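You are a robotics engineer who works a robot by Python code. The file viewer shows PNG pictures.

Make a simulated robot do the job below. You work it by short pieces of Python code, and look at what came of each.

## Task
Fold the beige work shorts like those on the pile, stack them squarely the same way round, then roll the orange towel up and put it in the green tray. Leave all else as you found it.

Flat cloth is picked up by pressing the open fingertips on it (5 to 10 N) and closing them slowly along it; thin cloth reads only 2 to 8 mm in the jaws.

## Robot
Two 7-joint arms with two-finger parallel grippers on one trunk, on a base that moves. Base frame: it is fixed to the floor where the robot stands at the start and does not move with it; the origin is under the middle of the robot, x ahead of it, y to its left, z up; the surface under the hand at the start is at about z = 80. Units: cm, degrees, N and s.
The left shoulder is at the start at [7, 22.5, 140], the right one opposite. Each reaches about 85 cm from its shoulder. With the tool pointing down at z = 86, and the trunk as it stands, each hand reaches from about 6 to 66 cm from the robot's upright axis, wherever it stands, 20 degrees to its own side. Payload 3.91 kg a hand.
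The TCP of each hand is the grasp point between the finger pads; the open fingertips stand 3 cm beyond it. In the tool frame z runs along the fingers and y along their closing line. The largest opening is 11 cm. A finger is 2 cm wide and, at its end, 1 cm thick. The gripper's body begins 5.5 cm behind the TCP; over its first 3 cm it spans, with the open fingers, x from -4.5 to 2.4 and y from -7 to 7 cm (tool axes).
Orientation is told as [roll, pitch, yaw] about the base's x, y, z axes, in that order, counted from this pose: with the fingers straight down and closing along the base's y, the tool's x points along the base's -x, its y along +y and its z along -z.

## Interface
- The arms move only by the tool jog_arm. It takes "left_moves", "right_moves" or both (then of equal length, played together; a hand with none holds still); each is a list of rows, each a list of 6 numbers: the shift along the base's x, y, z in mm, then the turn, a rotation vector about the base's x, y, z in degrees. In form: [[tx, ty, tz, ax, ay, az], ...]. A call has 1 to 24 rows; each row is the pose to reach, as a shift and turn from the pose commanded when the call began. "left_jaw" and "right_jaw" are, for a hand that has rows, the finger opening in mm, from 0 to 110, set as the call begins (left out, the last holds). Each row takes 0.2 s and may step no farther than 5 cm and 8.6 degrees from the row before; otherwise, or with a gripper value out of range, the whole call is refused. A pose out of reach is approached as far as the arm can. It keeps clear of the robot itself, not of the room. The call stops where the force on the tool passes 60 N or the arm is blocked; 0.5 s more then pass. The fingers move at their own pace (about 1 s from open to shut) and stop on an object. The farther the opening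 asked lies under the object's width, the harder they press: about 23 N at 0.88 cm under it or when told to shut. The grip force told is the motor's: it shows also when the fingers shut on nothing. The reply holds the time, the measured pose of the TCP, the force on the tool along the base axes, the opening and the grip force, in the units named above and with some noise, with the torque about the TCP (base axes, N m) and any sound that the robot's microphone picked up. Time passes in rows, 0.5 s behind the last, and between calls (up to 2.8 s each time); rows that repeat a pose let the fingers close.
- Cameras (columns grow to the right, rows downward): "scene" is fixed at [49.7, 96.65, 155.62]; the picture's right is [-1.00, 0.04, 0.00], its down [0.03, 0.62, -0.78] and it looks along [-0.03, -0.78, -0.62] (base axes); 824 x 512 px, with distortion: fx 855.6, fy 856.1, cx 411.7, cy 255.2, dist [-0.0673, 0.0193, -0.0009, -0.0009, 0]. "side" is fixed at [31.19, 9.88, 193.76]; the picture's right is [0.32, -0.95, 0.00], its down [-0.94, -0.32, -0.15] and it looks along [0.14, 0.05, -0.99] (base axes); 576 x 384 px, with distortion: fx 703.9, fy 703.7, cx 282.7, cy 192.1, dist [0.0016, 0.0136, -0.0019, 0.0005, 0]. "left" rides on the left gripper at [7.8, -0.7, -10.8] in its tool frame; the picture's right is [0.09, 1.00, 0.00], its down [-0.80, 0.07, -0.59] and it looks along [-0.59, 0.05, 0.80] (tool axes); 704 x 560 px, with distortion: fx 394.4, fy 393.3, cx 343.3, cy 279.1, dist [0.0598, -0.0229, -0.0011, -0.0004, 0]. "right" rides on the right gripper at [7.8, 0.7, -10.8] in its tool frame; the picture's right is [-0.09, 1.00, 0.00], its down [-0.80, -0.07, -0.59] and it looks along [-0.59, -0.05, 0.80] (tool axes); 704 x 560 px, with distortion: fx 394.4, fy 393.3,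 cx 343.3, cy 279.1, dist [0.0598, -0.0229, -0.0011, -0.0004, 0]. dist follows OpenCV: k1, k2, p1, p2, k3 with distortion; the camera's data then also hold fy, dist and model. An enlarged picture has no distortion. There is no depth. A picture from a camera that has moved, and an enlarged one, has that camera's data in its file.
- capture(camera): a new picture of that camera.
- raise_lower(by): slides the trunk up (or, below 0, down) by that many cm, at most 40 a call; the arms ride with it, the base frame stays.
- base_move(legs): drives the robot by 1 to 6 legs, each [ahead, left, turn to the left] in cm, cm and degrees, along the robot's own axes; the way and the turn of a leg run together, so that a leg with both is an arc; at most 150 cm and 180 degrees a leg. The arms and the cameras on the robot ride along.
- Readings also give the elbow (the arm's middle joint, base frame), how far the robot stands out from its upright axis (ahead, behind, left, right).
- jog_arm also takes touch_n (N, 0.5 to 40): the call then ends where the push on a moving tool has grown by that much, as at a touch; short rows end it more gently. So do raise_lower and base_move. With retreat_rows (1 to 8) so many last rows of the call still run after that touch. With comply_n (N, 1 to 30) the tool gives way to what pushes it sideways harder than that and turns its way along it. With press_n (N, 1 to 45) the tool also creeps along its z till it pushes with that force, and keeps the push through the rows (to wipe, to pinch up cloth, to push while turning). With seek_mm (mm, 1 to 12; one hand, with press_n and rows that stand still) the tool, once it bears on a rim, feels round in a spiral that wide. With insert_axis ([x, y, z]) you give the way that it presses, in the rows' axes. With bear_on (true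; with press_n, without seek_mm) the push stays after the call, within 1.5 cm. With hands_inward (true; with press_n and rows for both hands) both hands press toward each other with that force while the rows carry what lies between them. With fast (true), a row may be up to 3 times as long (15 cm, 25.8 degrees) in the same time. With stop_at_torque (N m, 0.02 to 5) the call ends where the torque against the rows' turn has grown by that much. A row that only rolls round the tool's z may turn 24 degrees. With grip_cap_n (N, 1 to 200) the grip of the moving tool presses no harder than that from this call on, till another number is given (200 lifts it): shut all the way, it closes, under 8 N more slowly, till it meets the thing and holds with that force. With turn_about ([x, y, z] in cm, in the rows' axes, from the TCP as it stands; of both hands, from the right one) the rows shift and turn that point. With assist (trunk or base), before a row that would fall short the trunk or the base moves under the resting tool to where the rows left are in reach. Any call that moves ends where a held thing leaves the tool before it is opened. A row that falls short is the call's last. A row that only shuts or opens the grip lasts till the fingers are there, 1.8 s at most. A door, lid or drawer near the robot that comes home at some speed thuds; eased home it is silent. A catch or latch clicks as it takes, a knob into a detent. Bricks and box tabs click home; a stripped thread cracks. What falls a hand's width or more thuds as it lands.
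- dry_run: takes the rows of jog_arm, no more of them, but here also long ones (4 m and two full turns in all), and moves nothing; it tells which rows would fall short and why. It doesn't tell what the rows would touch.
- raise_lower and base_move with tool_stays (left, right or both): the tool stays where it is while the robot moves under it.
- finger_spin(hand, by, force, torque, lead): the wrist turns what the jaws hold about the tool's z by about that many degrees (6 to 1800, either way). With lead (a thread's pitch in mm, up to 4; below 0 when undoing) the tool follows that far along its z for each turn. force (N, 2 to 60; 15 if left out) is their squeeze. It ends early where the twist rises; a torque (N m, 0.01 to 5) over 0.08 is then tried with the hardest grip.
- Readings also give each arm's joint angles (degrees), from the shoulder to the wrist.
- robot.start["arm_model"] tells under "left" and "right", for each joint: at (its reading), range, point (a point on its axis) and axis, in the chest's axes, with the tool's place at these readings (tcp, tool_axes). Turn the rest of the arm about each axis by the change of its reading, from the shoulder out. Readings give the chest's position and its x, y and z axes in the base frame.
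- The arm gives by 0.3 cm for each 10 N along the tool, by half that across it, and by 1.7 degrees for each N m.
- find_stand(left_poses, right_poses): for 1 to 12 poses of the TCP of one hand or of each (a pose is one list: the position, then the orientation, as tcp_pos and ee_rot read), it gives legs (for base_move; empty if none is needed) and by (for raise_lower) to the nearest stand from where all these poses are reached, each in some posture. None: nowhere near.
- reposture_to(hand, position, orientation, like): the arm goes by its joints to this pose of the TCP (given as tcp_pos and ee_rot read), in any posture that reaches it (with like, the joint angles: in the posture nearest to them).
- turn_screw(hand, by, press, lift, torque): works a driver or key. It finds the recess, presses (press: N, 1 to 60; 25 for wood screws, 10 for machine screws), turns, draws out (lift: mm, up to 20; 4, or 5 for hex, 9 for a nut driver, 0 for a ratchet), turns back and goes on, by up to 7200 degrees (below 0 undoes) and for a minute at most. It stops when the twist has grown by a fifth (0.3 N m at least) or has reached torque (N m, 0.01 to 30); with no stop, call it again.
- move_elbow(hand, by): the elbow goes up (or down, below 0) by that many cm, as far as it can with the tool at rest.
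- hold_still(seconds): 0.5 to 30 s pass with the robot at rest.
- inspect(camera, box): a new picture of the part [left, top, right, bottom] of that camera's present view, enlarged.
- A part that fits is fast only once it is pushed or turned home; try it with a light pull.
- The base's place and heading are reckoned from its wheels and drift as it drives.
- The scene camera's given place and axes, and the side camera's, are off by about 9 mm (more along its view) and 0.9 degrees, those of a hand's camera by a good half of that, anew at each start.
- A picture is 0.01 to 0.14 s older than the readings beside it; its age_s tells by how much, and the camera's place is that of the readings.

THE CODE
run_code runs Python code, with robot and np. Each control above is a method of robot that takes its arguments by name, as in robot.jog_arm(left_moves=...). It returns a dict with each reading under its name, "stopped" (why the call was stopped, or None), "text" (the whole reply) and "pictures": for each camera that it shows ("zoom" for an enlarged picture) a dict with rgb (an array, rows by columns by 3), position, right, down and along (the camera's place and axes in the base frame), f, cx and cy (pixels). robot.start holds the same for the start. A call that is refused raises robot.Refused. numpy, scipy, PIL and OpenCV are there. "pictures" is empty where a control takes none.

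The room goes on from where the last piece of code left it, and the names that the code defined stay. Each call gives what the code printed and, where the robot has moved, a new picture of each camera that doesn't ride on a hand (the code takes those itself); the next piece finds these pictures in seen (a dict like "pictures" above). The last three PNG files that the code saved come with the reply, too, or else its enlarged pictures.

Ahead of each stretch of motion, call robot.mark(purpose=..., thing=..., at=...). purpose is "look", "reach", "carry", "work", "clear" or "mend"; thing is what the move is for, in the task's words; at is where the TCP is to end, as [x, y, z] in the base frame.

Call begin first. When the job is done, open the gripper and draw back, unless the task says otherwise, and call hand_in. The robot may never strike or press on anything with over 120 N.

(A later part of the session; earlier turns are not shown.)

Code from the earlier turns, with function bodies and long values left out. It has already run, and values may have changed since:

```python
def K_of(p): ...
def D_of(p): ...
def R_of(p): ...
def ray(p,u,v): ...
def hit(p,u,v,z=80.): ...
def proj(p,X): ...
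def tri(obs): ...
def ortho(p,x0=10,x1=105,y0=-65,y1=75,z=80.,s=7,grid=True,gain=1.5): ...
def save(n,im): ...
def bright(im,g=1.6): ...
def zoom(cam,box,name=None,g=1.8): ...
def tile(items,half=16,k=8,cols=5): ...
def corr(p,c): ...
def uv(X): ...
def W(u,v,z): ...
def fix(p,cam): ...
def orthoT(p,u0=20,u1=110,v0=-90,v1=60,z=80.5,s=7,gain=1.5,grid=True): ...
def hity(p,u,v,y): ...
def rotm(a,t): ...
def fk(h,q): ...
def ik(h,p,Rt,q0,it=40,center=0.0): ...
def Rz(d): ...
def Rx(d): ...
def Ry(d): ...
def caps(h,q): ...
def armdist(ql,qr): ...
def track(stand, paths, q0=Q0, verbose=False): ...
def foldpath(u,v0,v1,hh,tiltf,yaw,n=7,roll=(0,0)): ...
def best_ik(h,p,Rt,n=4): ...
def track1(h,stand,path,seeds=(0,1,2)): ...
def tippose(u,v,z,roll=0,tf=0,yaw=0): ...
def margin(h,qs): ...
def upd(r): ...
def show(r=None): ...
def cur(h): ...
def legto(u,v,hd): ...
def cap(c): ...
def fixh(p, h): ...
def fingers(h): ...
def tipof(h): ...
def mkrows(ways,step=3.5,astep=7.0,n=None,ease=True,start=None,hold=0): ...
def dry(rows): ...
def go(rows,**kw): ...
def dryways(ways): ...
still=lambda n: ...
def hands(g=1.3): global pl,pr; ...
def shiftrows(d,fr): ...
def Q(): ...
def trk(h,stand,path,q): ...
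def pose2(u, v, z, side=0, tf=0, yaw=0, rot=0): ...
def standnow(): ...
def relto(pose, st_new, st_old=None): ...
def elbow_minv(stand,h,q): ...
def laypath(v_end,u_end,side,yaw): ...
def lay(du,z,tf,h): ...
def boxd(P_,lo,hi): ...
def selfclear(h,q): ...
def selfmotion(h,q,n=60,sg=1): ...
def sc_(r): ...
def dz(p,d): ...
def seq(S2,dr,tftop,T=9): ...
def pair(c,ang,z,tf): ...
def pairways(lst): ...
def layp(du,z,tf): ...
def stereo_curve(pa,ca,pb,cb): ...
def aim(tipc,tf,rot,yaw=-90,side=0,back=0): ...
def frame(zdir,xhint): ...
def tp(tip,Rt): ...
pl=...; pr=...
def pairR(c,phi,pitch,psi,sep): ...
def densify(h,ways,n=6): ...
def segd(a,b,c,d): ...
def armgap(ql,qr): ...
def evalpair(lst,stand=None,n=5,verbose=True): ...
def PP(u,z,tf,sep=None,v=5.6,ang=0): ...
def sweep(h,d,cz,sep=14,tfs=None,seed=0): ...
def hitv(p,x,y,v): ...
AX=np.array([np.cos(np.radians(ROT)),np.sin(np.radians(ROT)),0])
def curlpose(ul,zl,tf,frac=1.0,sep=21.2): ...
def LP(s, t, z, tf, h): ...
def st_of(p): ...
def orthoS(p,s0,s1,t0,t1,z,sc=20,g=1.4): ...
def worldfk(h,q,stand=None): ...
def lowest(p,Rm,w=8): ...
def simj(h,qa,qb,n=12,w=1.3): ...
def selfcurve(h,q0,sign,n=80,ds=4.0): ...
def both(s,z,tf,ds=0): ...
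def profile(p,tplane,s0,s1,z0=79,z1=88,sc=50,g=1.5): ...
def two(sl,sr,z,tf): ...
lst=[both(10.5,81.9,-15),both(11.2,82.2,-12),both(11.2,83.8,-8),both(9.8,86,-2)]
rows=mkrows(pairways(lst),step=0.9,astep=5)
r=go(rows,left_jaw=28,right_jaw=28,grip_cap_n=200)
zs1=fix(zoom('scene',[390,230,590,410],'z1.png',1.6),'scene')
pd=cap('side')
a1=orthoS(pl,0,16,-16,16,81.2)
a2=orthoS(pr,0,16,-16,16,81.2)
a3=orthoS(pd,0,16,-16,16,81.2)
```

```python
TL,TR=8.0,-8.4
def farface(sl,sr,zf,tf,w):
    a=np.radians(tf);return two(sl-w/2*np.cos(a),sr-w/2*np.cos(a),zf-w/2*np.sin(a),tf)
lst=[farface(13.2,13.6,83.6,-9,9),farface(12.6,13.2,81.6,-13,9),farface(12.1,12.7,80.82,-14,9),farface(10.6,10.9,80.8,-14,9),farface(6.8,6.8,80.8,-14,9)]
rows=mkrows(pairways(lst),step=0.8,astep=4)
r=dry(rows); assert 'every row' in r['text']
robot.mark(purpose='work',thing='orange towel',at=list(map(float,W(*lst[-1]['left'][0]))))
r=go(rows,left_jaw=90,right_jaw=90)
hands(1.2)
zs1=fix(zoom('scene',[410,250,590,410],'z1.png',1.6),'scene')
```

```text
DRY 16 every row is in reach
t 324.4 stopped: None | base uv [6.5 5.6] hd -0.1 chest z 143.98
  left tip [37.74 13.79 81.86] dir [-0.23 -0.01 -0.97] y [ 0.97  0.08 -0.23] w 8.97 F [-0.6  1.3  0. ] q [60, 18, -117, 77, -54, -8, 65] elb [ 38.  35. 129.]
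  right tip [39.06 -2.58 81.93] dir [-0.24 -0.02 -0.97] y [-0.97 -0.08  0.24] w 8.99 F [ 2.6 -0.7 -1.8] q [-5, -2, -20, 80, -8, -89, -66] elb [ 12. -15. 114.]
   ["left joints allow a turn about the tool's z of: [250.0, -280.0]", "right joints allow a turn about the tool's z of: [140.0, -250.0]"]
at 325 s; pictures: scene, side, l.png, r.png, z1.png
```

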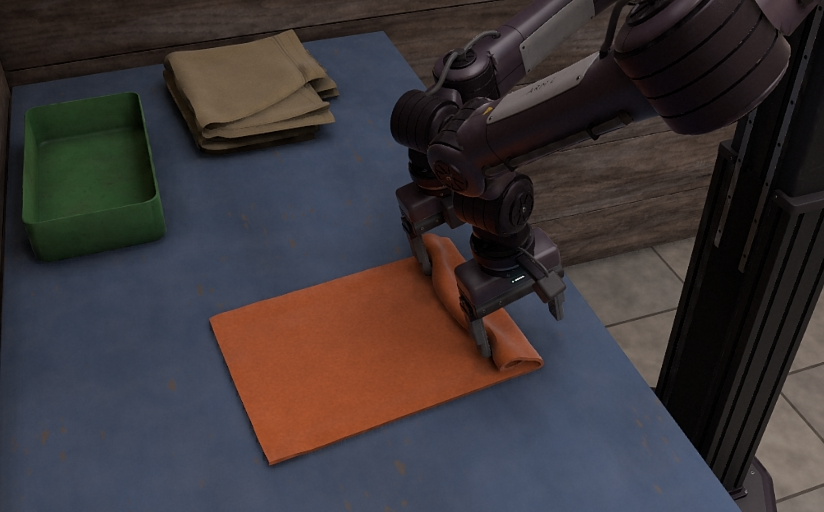

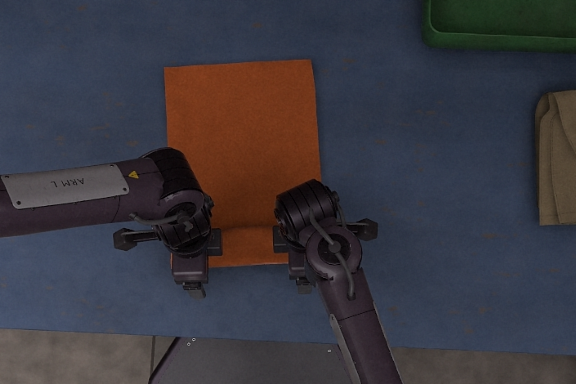

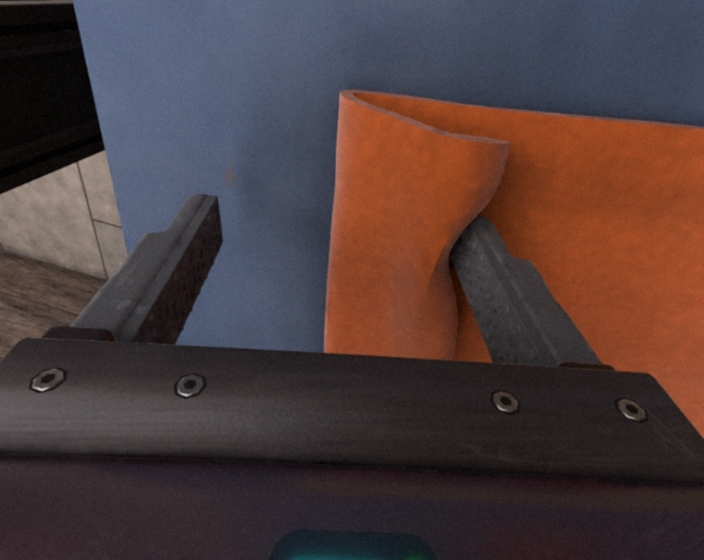

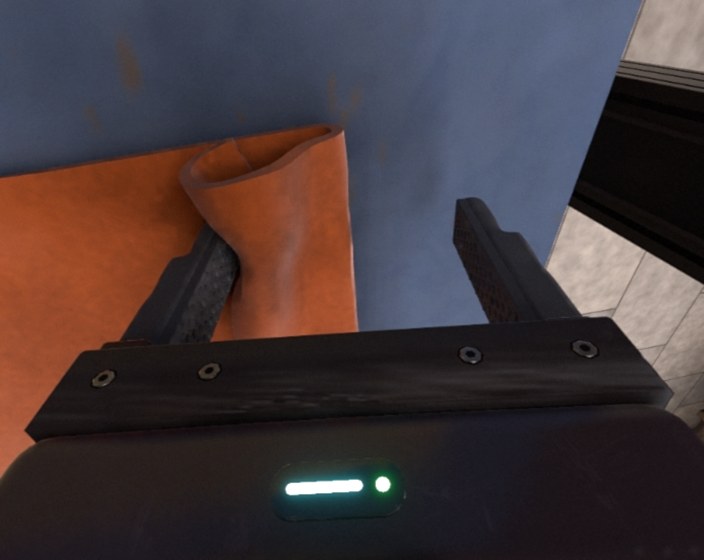

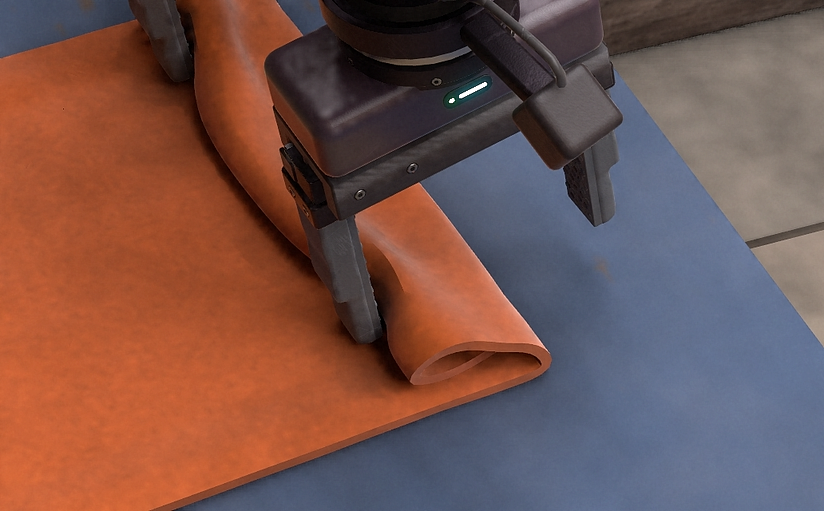

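```python
TL,TR=7.2,-6.9
def nearface(s,zf,tf,w,ds=0):
    a=np.radians(tf);return two(s+ds+w/2*np.cos(a),s-ds+w/2*np.cos(a),zf+w/2*np.sin(a),tf)
lst=[nearface(0.5,83.4,-6,9),nearface(2.9,83.0,4,9),nearface(3.5,81.3,8,9),nearface(6,81.45,8,9),nearface(8.5,81.75,8,9),nearface(11,81.8,8,9),nearface(12.4,81.7,8,9),nearface(13.0,84.6,8,9)]
# first waypoints keep the hands' present places across the towel
lst[0]={'left':LP(st_of(tipof('left'))[0]+2.4,8.0,82.9,-7,'left'),'right':LP(st_of(tipof('right'))[0]+2.4,-8.4,82.9,-7,'right')}
rows=mkrows(pairways(lst),step=1.05,astep=5)
r=dry(rows); assert 'every row' in r['text']
robot.mark(purpose='work',thing='orange towel',at=list(map(float,W(*lst[-1]['left'][0]))))
r=go(rows)
def look(s0=0,s1=20,box=(360,230,590,420),z=81.5):
    global zs1
    hands(1.2)
    zs1=fix(zoom('scene',list(box),'z1.png',1.6),'scene')
    save('o.png',np.vstack([orthoS(pl,s0,s1,-16,16,z),orthoS(pr,s0,s1,-16,16,z)]))
    im=np.hstack([bright(pl['rgb'],1.2)[:350,100:600],bright(pr['rgb'],1.2)[:350,100:600]]);save('h.png',im)
look()
```

```text
DRY 19 every row is in reach
t 329.1 stopped: None | base uv [6.5 5.6] hd -0.1 chest z 143.98
  left tip [52.89 14.12 85.17] dir [ 0.13  0.01 -0.99] y [0.99 0.08 0.13] w 8.97 F [-0.8 -0.6 -0.9] q [68, 17, -118, 74, -48, -18, 62] elb [ 40.  35. 132.]
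  right tip [53.91  0.12 85.18] dir [ 0.14  0.01 -0.99] y [-0.99 -0.08 -0.14] w 8.99 F [-1.1 -0.7 -2.9] q [8, 1, -28, 74, -6, -74, -60] elb [ 19. -17. 115.]
   ["left joints allow a turn about the tool's z of: [250.0, -270.0]", "right joints allow a turn about the tool's z of: [70.0, -250.0]"]
at 329 s; pictures: scene, side, z1.png, o.png, h.png
```

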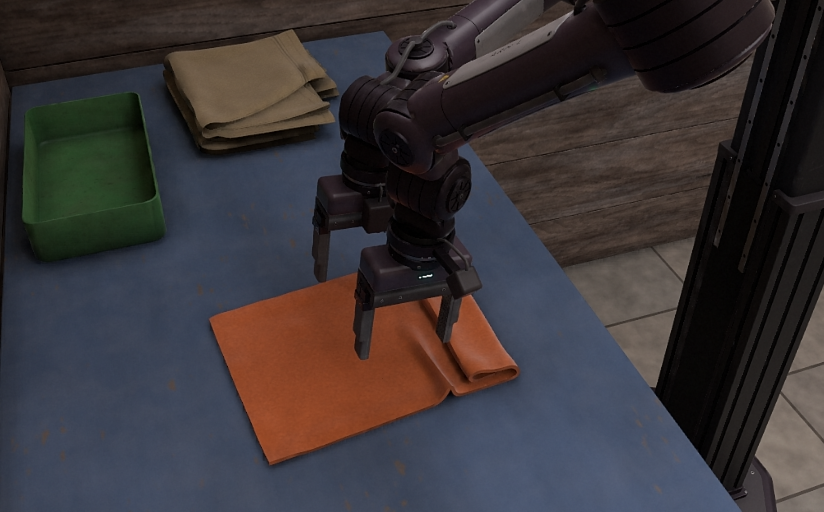

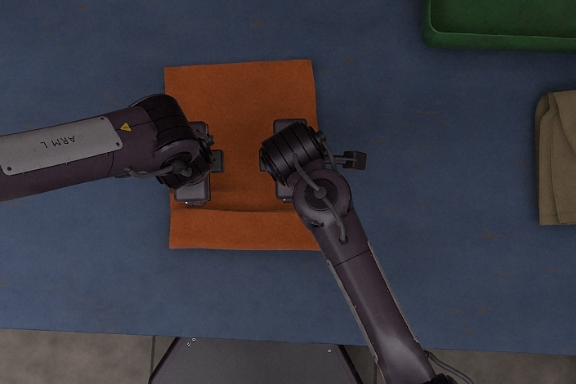

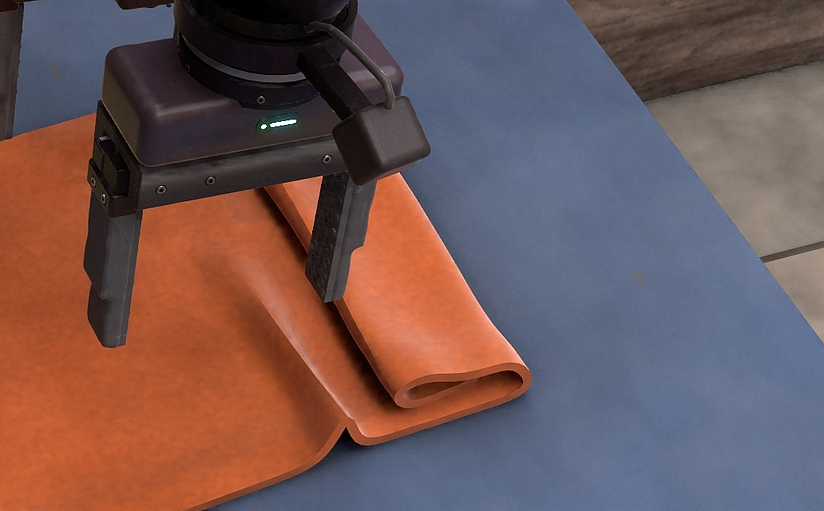

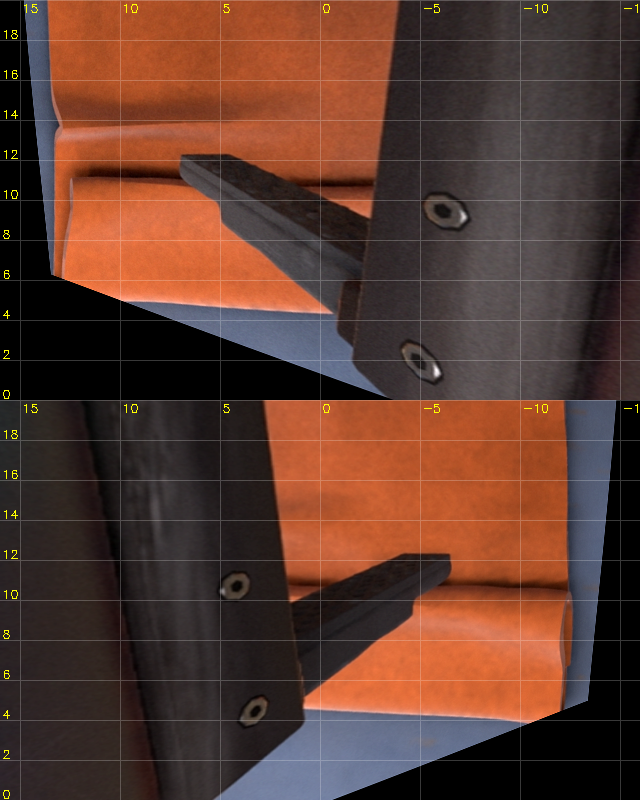

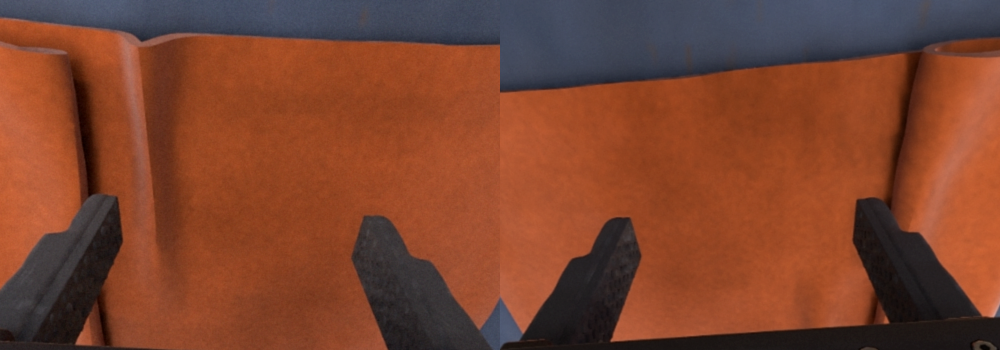

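```python
lst=[two(10,9.5,85.0,8),two(6.2,5.6,83.6,8),two(5.8,5.2,81.5,8)]
rows=mkrows(pairways(lst),step=1.8,astep=5)
r=dry(rows); assert 'every row' in r['text']
robot.mark(purpose='reach',thing='orange towel',at=list(map(float,W(*lst[-1]['left'][0]))))
r=go(rows,left_jaw=46,right_jaw=46)
r=go({'left_moves':still(3),'right_moves':still(3)},press_n=6)
look(0,16,(410,250,590,410))
```

```text
DRY 10 every row is in reach
t 331.7 stopped: None | base uv [6.5 5.6] hd -0.1 chest z 143.96
  left tip [41.15 13.24 81.5 ] dir [ 0.14  0.01 -0.99] y [0.99 0.08 0.14] w 4.6 F [-0.1 -0.3 -0.3] q [61, 19, -122, 86, -43, -32, 68] elb [ 38.  36. 129.]
  right tip [41.73 -0.93 81.58] dir [ 0.14  0.01 -0.99] y [-0.99 -0.08 -0.14] w 4.6 F [0.7 0.3 0.1] q [-7, 12, -37, 88, -2, -69, -54] elb [ 11. -22. 114.]
   ["left joints allow a turn about the tool's z of: [260.0, -270.0]", "right joints allow a turn about the tool's z of: [90.0, -250.0]"]
t 332.6 stopped: None | base uv [6.5 5.6] hd -0.1 chest z 143.96
  left tip [41.27 13.25 81.  ] dir [ 0.14  0.01 -0.99] y [0.99 0.08 0.14] w 4.6 F [0.2 0.3 0.4] q [60, 19, -122, 85, -43, -32, 68] elb [ 38.  36. 129.]
  right tip [41.77 -0.91 80.94] dir [ 0.14  0.01 -0.99] y [-0.99 -0.08 -0.14] w 4.6 F [-0.4  0.4  1.2] q [-7, 12, -38, 87, -2, -68, -54] elb [ 11. -22. 114.]
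   ["left joints allow a turn about the tool's z of: [260.0, -270.0]", "right joints allow a turn about the tool's z of: [90.0, -250.0]"]
at 333 s; pictures: scene, side, z1.png, o.png, h.png
```

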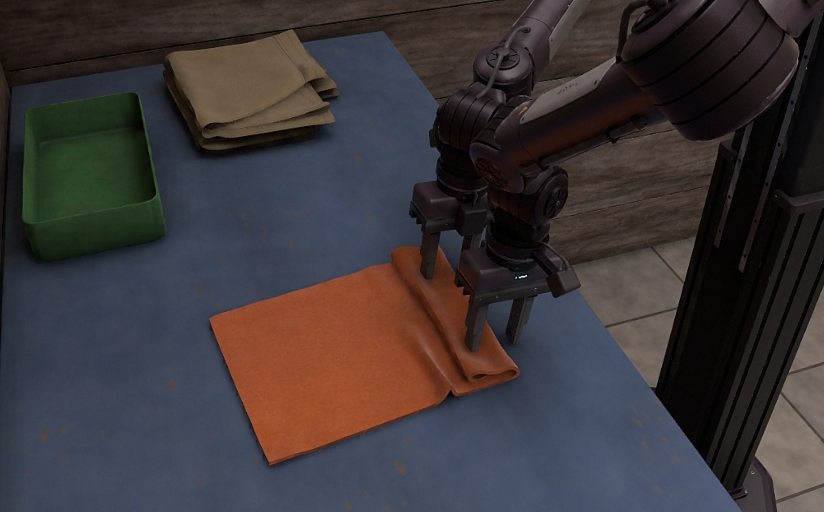

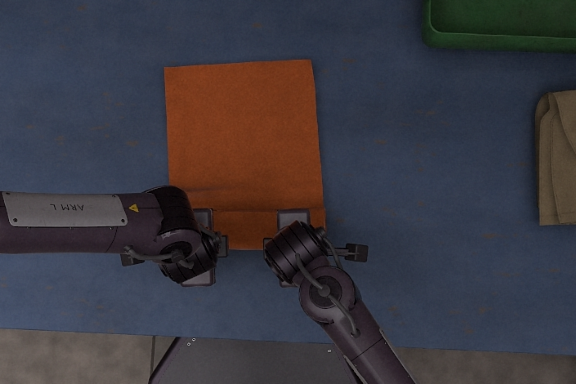

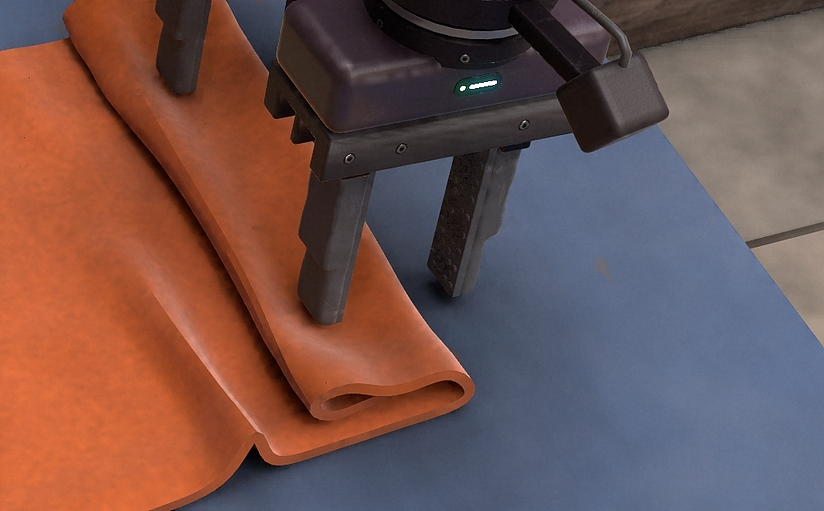

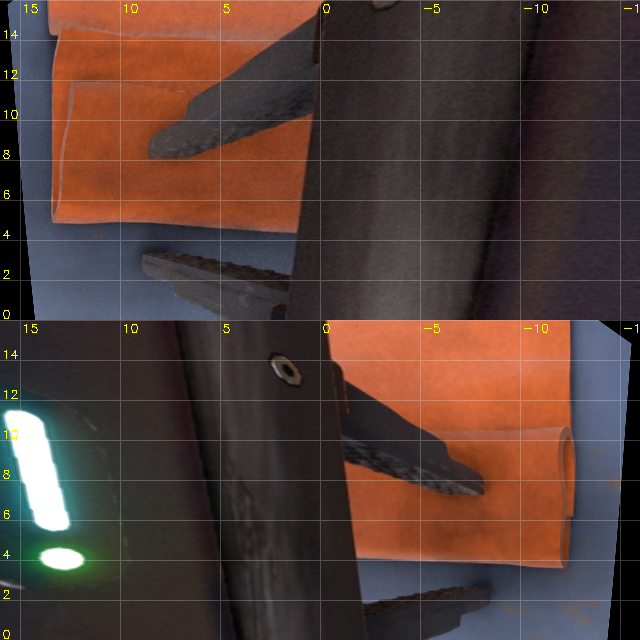

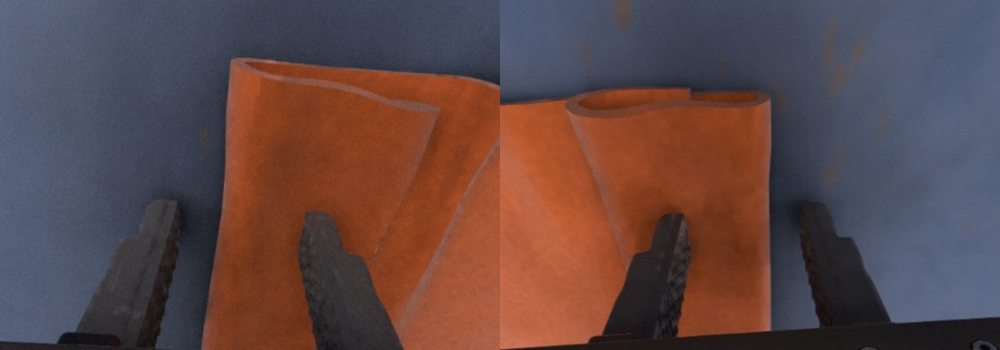

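```python
robot.mark(purpose='work',thing='orange towel',at=list(map(float,W(*LP(7.7,TL,81,8,'left')[0]))))
r=go({'left_moves':still(2),'right_moves':still(2)},press_n=5)
fr=np.clip((np.arange(1,18)-1)/13.5,0,1)
d_=AX*1.85+[0,0,0.22]
rows={'left_moves':shiftrows(d_,fr),'right_moves':shiftrows(d_,fr)}
r=go(rows,left_jaw=0,right_jaw=0,grip_cap_n=7.5,press_n=4)
look(0,16,(410,250,590,410))
```

```text
t 333.4 stopped: None | base uv [6.5 5.6] hd -0.1 chest z 143.96
  left tip [41.3  13.27 80.78] dir [ 0.14  0.01 -0.99] y [0.99 0.08 0.14] w 4.6 F [-1.4 -0.3  2.3] q [60, 18, -122, 84, -42, -32, 68] elb [ 38.  36. 128.]
  right tip [41.81 -0.87 80.73] dir [ 0.14  0.01 -0.99] y [-0.99 -0.08 -0.14] w 4.6 F [ 0.6 -0.9  1.4] q [-6, 12, -38, 86, -2, -67, -54] elb [ 11. -22. 114.]
   ["left joints allow a turn about the tool's z of: [260.0, -270.0]", "right joints allow a turn about the tool's z of: [90.0, -250.0]"]
t 340.7 stopped: None | base uv [6.5 5.6] hd -0.1 chest z 143.96
  left tip [43.02 13.33 81.09] dir [ 0.14  0.01 -0.99] y [0.99 0.08 0.14] w 0.71 F [-2.7 -1.3  3.2] q [60, 18, -121, 83, -43, -30, 66] elb [ 38.  36. 129.]
  right tip [43.64 -0.68 80.83] dir [ 0.14  0.01 -0.99] y [-0.99 -0.08 -0.14] w 0.92 F [-3.1  1.2  2.8] q [-4, 10, -36, 84, -3, -68, -54] elb [ 13. -21. 114.]
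   ["left joints allow a turn about the tool's z of: [260.0, -270.0]", "right joints allow a turn about the tool's z of: [80.0, -250.0]"]
at 341 s; pictures: scene, side, z1.png, o.png, h.png
```

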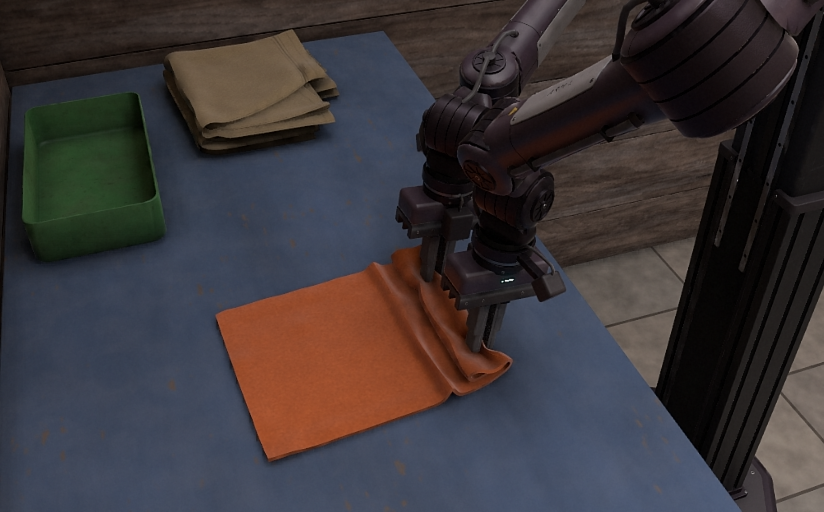

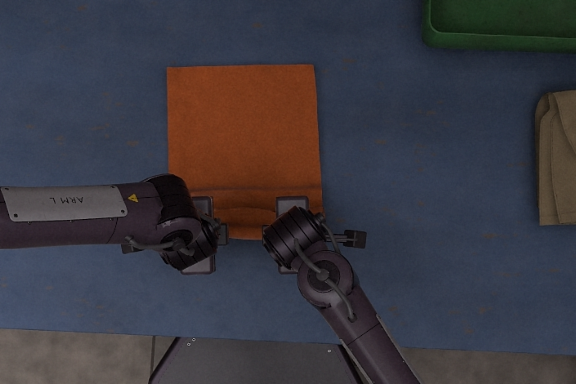

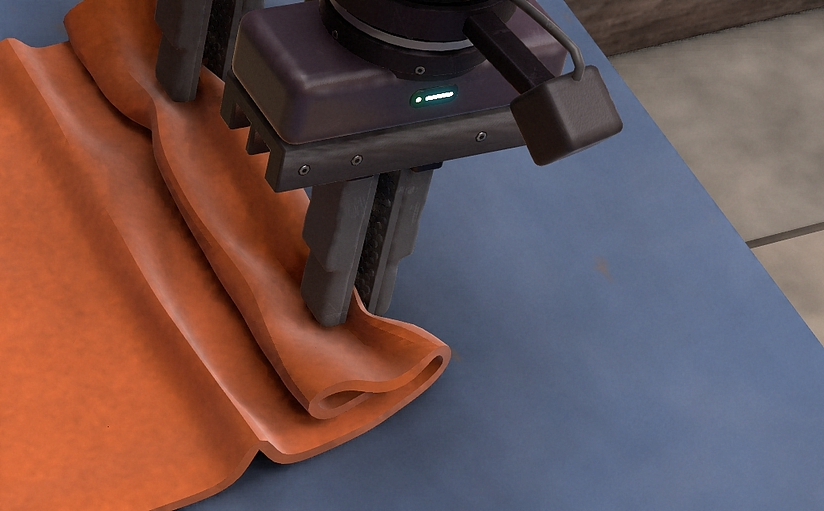

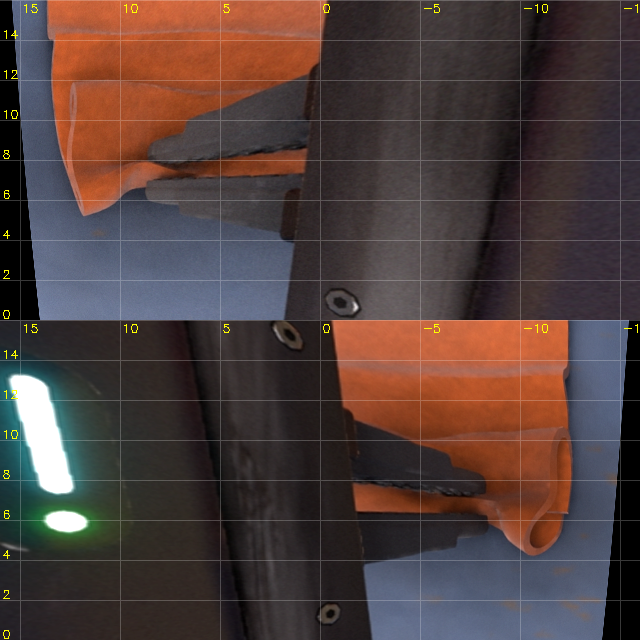

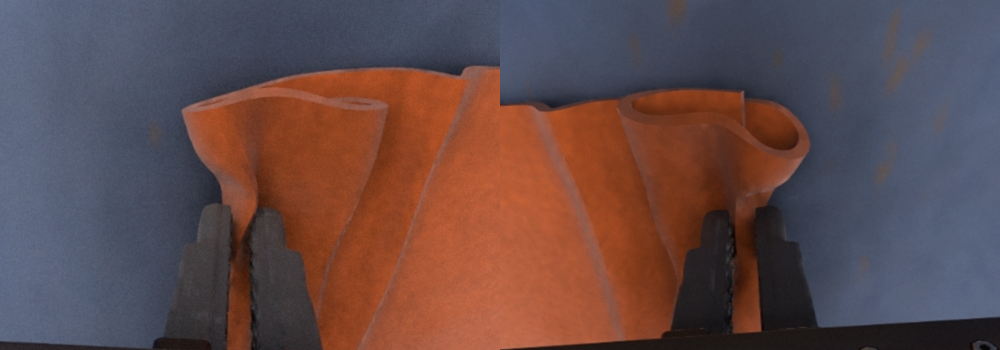

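```python
lst=[two(6.7,6.3,82.8,4),two(3.8,3.7,84.1,-2),two(1.6,1.6,84.4,-8),two(2.8,2.8,84.5,-18)]
rows=mkrows(pairways(lst),step=1.1,astep=5)
r=dry(rows); assert 'every row' in r['text']
robot.mark(purpose='work',thing='orange towel',at=list(map(float,W(*both(5.4,82.5,-24)['left'][0]))))
r=go(rows,grip_cap_n=15)
look(-4,16,(410,230,610,410))
```

```text
DRY 10 every row is in reach
t 343.9 stopped: None | base uv [6.5 5.6] hd -0.1 chest z 143.98
  left tip [38.43 13.09 84.27] dir [-0.3  -0.03 -0.95] y [ 0.95  0.07 -0.3 ] w 0.53 F [-0.7 -1.4 -1.2] q [62, 18, -114, 76, -60, -3, 64] elb [ 39.  35. 130.]
  right tip [39.43 -1.06 84.3 ] dir [-0.3  -0.03 -0.95] y [-0.95 -0.08  0.3 ] w 0.69 F [-1.1  2.1 -0.8] q [-3, -5, -19, 80, -13, -96, -62] elb [ 14. -14. 114.]
   ["left joints allow a turn about the tool's z of: [250.0, -120.0]", "right joints allow a turn about the tool's z of: [50.0, -170.0]"]
at 344 s; pictures: scene, side, z1.png, o.png, h.png
```

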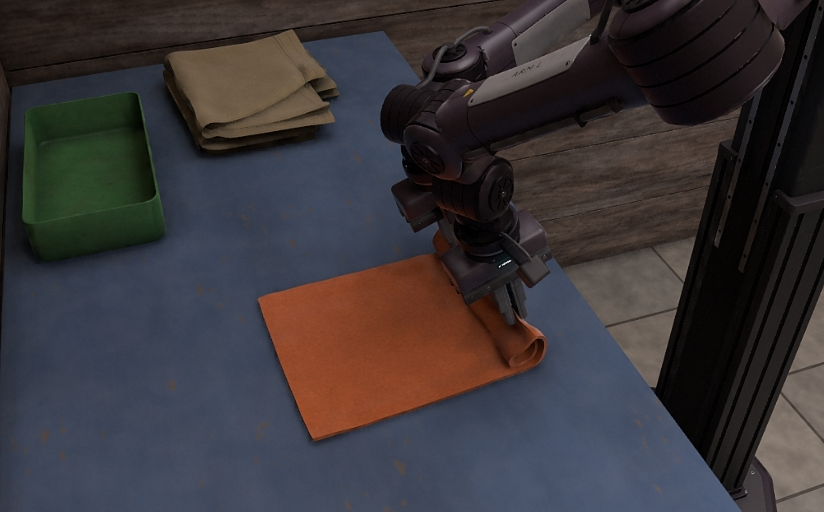

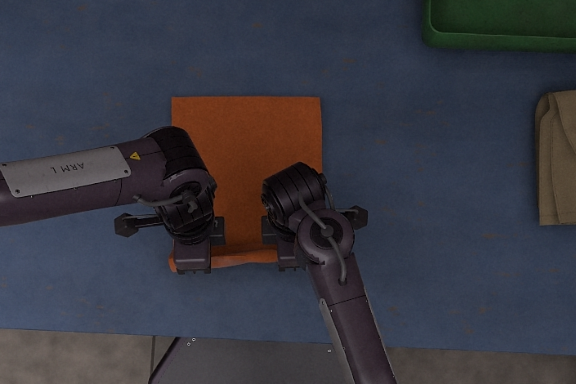

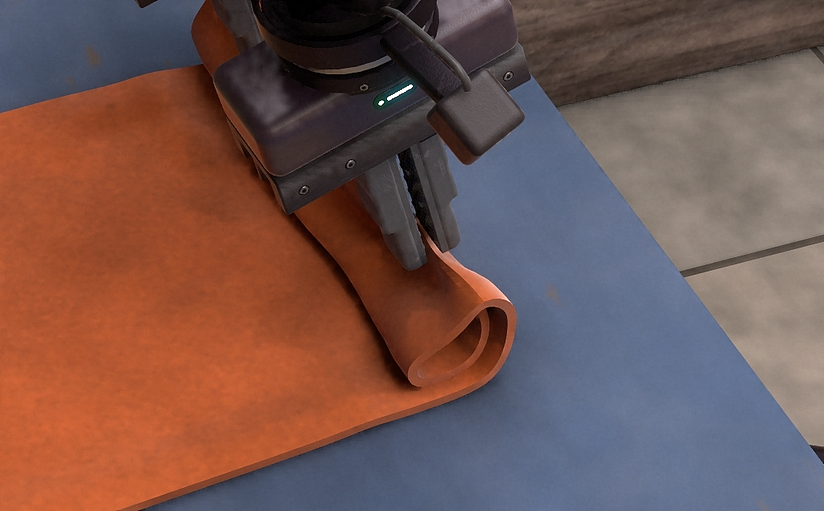

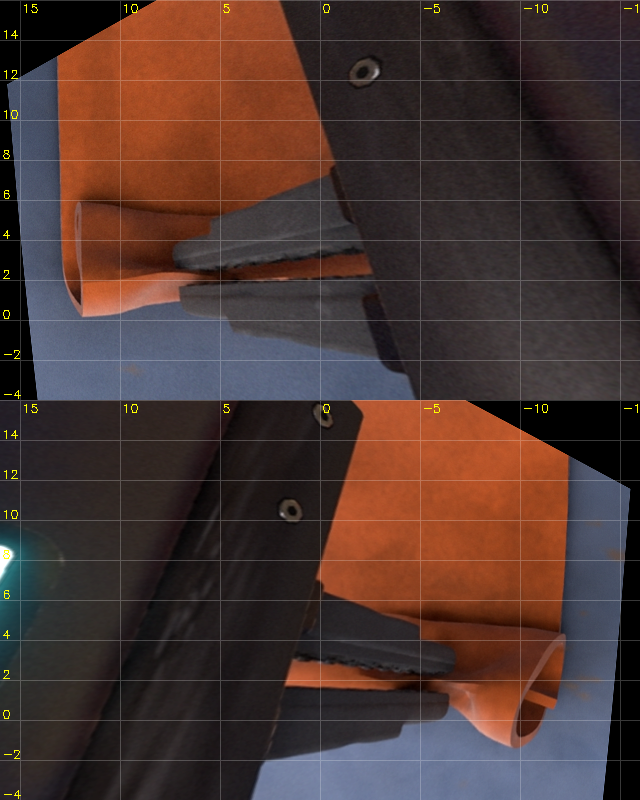

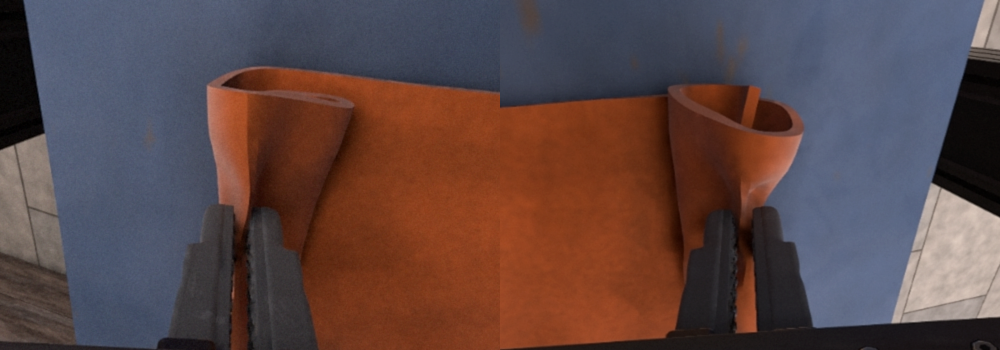

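```python
for tf in (-20,-18,-16):
    lst=[both(4.8,85.3,-21),both(7.3,84.7,tf-1),both(8.7,83.4,tf),both(8.9,82.4,tf)]
    rows=mkrows(pairways(lst),step=1.0,astep=5)
    r=dry(rows)
    if 'every row' in r['text']: break
assert 'every row' in r['text']
robot.mark(purpose='work',thing='orange towel',at=list(map(float,W(*lst[-1]['left'][0]))))
r=go(rows)
look(0,18,(410,230,610,410))
```

```text
DRY 10 every row is in reach
t 346.2 stopped: None | base uv [6.5 5.6] hd -0.1 chest z 143.98
  left tip [44.36 13.49 82.38] dir [-0.35 -0.02 -0.94] y [ 0.93  0.08 -0.35] w 0.53 F [-2.3 -1.1 -0.3] q [61, 8, -115, 53, -62, 9, 54] elb [ 39.  30. 129.]
  right tip [45.45 -0.62 82.4 ] dir [-0.35 -0.03 -0.94] y [-0.93 -0.08  0.35] w 0.69 F [0.2 2.7 0. ] q [12, -8, -15, 59, -12, -93, -65] elb [ 21. -12. 115.]
   ["left joints allow a turn about the tool's z of: [250.0, -140.0]", "right joints allow a turn about the tool's z of: [0.0, -240.0]"]
at 346 s; pictures: scene, side, z1.png, o.png, h.png
```

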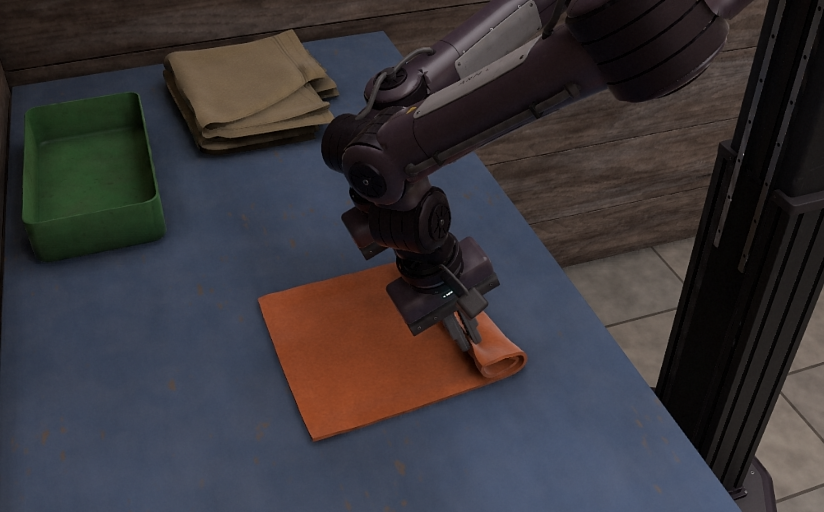

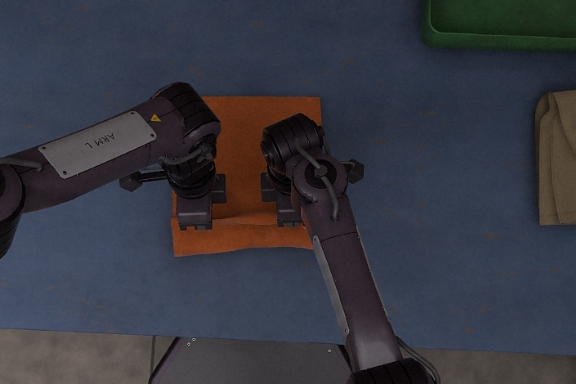

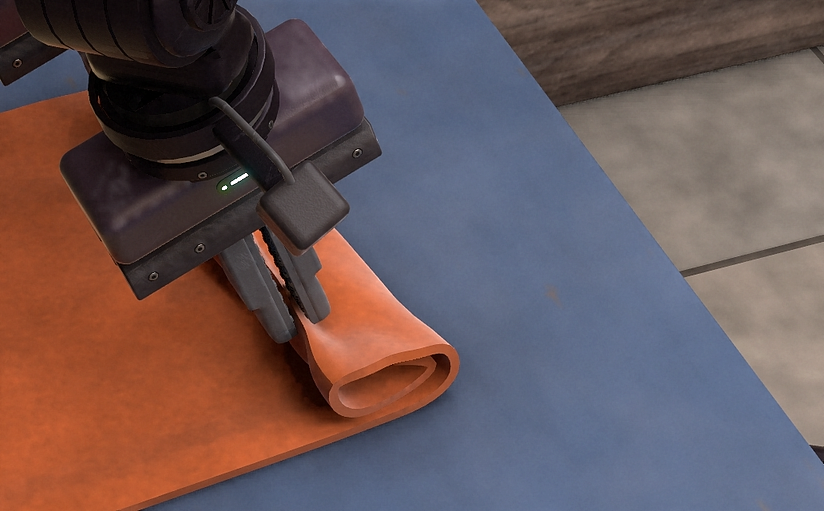

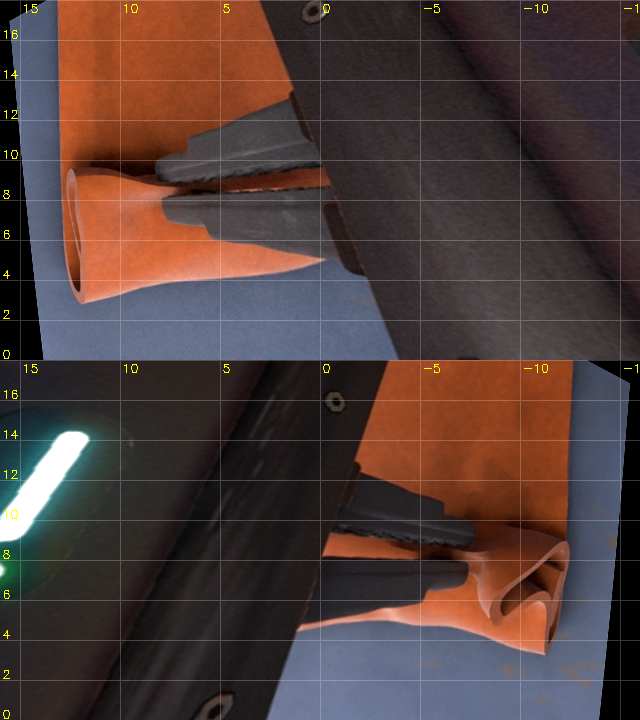

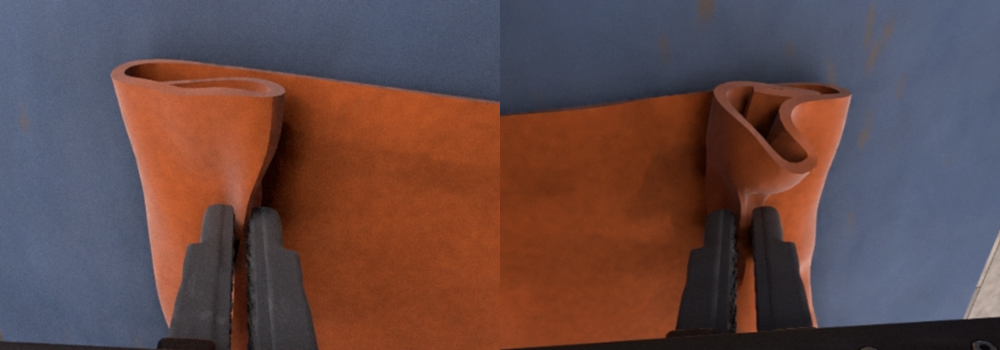

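```python
zr=fixh(zoom('right',[270,60,490,240],'zr.png',1.4),'right')
zd=fix(zoom('side',[160,170,350,290],'z3.png',1.6),'side')
zs2=fix(zoom('scene',[370,210,500,330],'z2.png',1.6),'scene')
```

```text
at 346 s; pictures: zr.png, z3.png, z2.png
```

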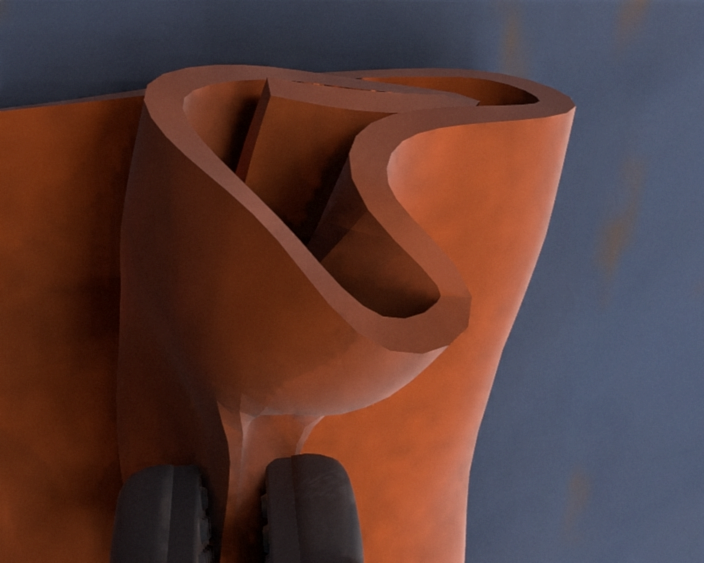

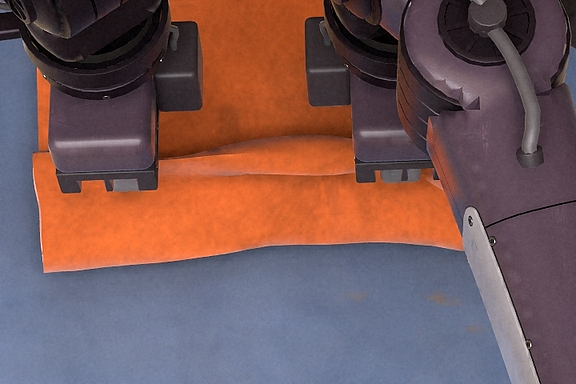

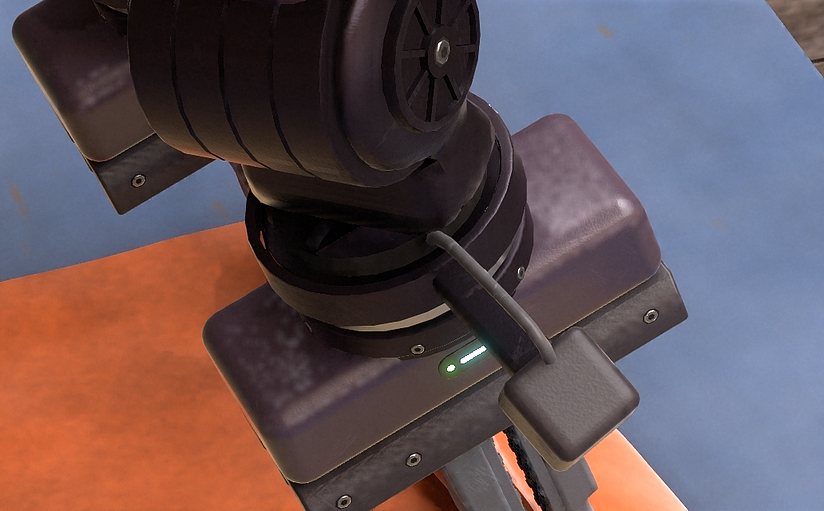

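```python
lst=[both(10.4,82.4,-16),both(12.3,82.3,-12),both(13.6,82.5,-9),both(13.8,84.2,-5),both(11.5,86.8,2)]
rows=mkrows(pairways(lst),step=1.0,astep=5)
for h in rows: rows[h]=still(1)+rows[h]
r=dry(rows); assert 'every row' in r['text']
robot.mark(purpose='work',thing='orange towel',at=list(map(float,W(*lst[-1]['left'][0]))))
r=go(rows,left_jaw=30,right_jaw=30,grip_cap_n=200)
look(0,18,(380,230,590,410))
```

```text
DRY 13 every row is in reach
t 350.4 stopped: None | base uv [6.5 5.6] hd -0.1 chest z 143.95
  left tip [46.79 13.73 86.87] dir [ 0.04  0.   -1.  ] y [1.   0.07 0.04] w 3.04 F [ 0.1 -0.2 -1.1] q [68, 21, -115, 84, -54, -19, 67] elb [ 40.  37. 132.]
  right tip [47.98 -0.4  86.83] dir [ 0.03  0.   -1.  ] y [-1.   -0.07 -0.03] w 2.99 F [ 0.7  0.2 -3.1] q [1, 2, -26, 85, -10, -83, -58] elb [ 15. -17. 114.]
   ["left joints allow a turn about the tool's z of: [260.0, -280.0]", "right joints allow a turn about the tool's z of: [120.0, -250.0]"]
at 350 s; pictures: scene, side, z1.png, o.png, h.png
```

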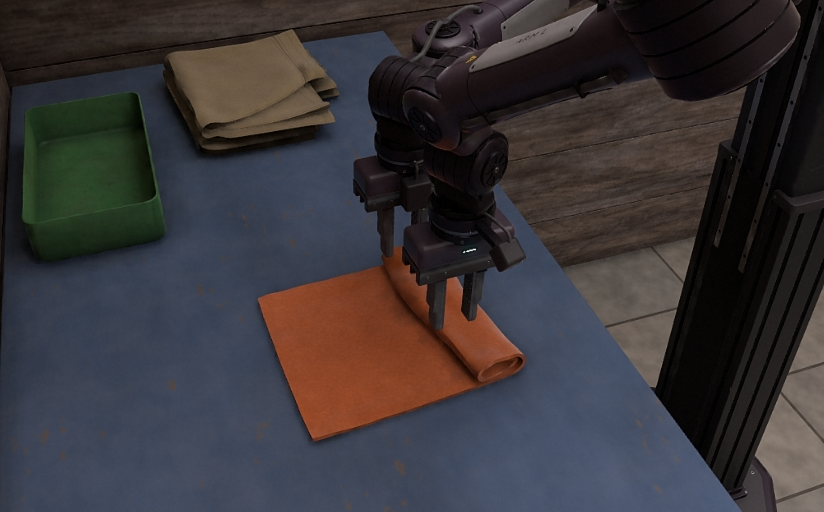

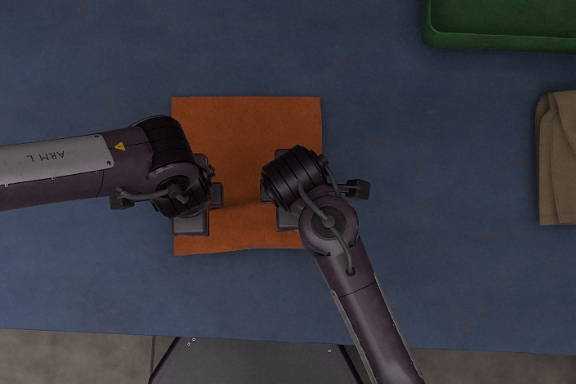

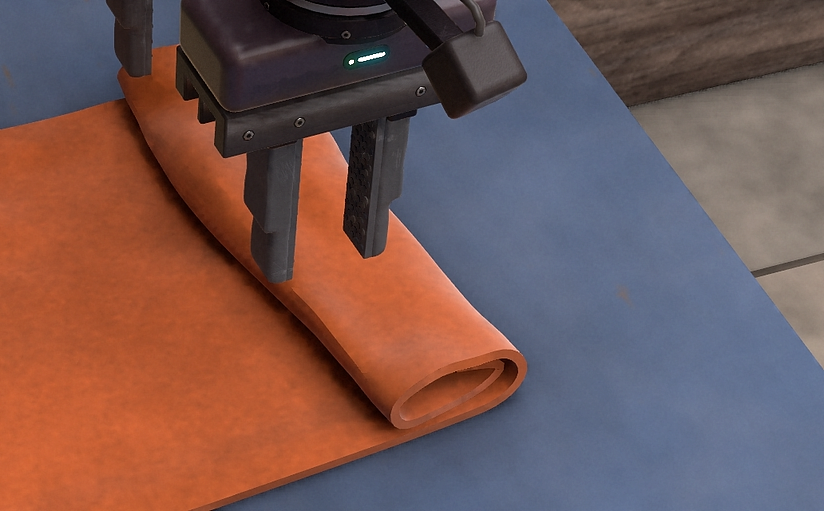

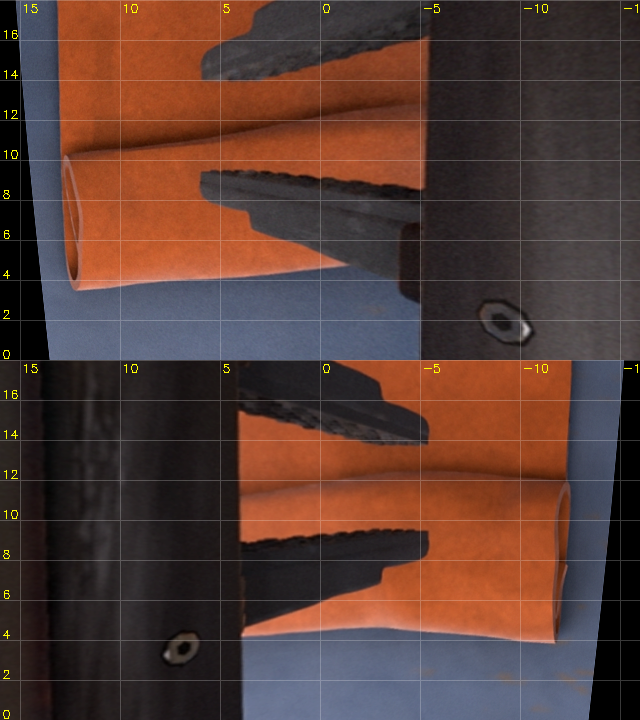

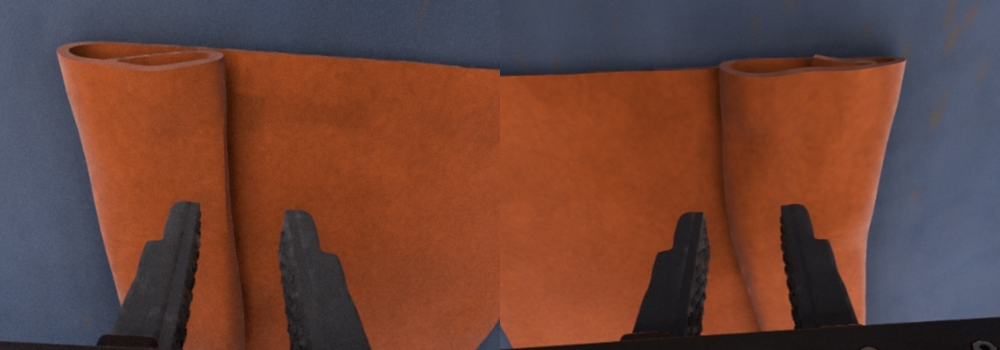

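```python
TL,TR=7.4,-7.0
lst=[two(9.2,9.7,85.5,1),two(7.8,8.6,83.6,0),two(7.7,8.6,81.3,0)]
rows=mkrows(pairways(lst),step=1.2,astep=5)
r=dry(rows); assert 'every row' in r['text']
robot.mark(purpose='reach',thing='orange towel',at=list(map(float,W(*lst[-1]['left'][0]))))
r=go(rows,left_jaw=94,right_jaw=94)
fr=np.clip((np.arange(1,18)-1)/15,0,1)
rows={'left_moves':shiftrows(AX*-0.1+[0,0,-0.55],fr),'right_moves':shiftrows(AX*-0.9+[0,0,-0.55],fr)}
robot.mark(purpose='work',thing='orange towel',at=list(map(float,W(*LP(7.6,TL,80.75,0,'left')[0]))))
r=go(rows,left_jaw=50,right_jaw=50,grip_cap_n=7.5)
look(0,18,(400,230,600,410))
```

```text
DRY 8 every row is in reach
t 352.4 stopped: None | base uv [6.5 5.6] hd -0.1 chest z 143.85
  left tip [43.06 13.49 81.33] dir [ 0.  0. -1.] y [1.   0.08 0.  ] w 9.45 F [-2.2 -0.5 -0.7] q [62, 18, -119, 79, -48, -20, 66] elb [ 39.  35. 129.]
  right tip [45.11 -0.67 81.25] dir [ 0.01 -0.   -1.  ] y [-1.   -0.08 -0.01] w 9.43 F [0.4 1.  0.1] q [0, 3, -28, 78, -9, -76, -57] elb [ 15. -18. 114.]
   ["left joints allow a turn about the tool's z of: [250.0, -270.0]", "right joints allow a turn about the tool's z of: [80.0, -250.0]"]
t 359.2 stopped: None | base uv [6.5 5.6] hd -0.1 chest z 143.85
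  left tip [42.96 13.47 80.84] dir [-0. -0. -1.] y [ 1.    0.08 -0.  ] w 4.99 F [-0.1 -0.6  0.5] q [61, 18, -119, 78, -47, -20, 65] elb [ 38.  35. 129.]
  right tip [44.24 -0.76 80.82] dir [ 0.01  0.   -1.  ] y [-1.   -0.08 -0.01] w 5.01 F [ 1.3 -0.4  0.9] q [-1, 4, -29, 79, -10, -75, -57] elb [ 14. -18. 114.]
   ["left joints allow a turn about the tool's z of: [250.0, -270.0]", "right joints allow a turn about the tool's z of: [80.0, -250.0]"]
at 359 s; pictures: scene, side, z1.png, o.png, h.png
```

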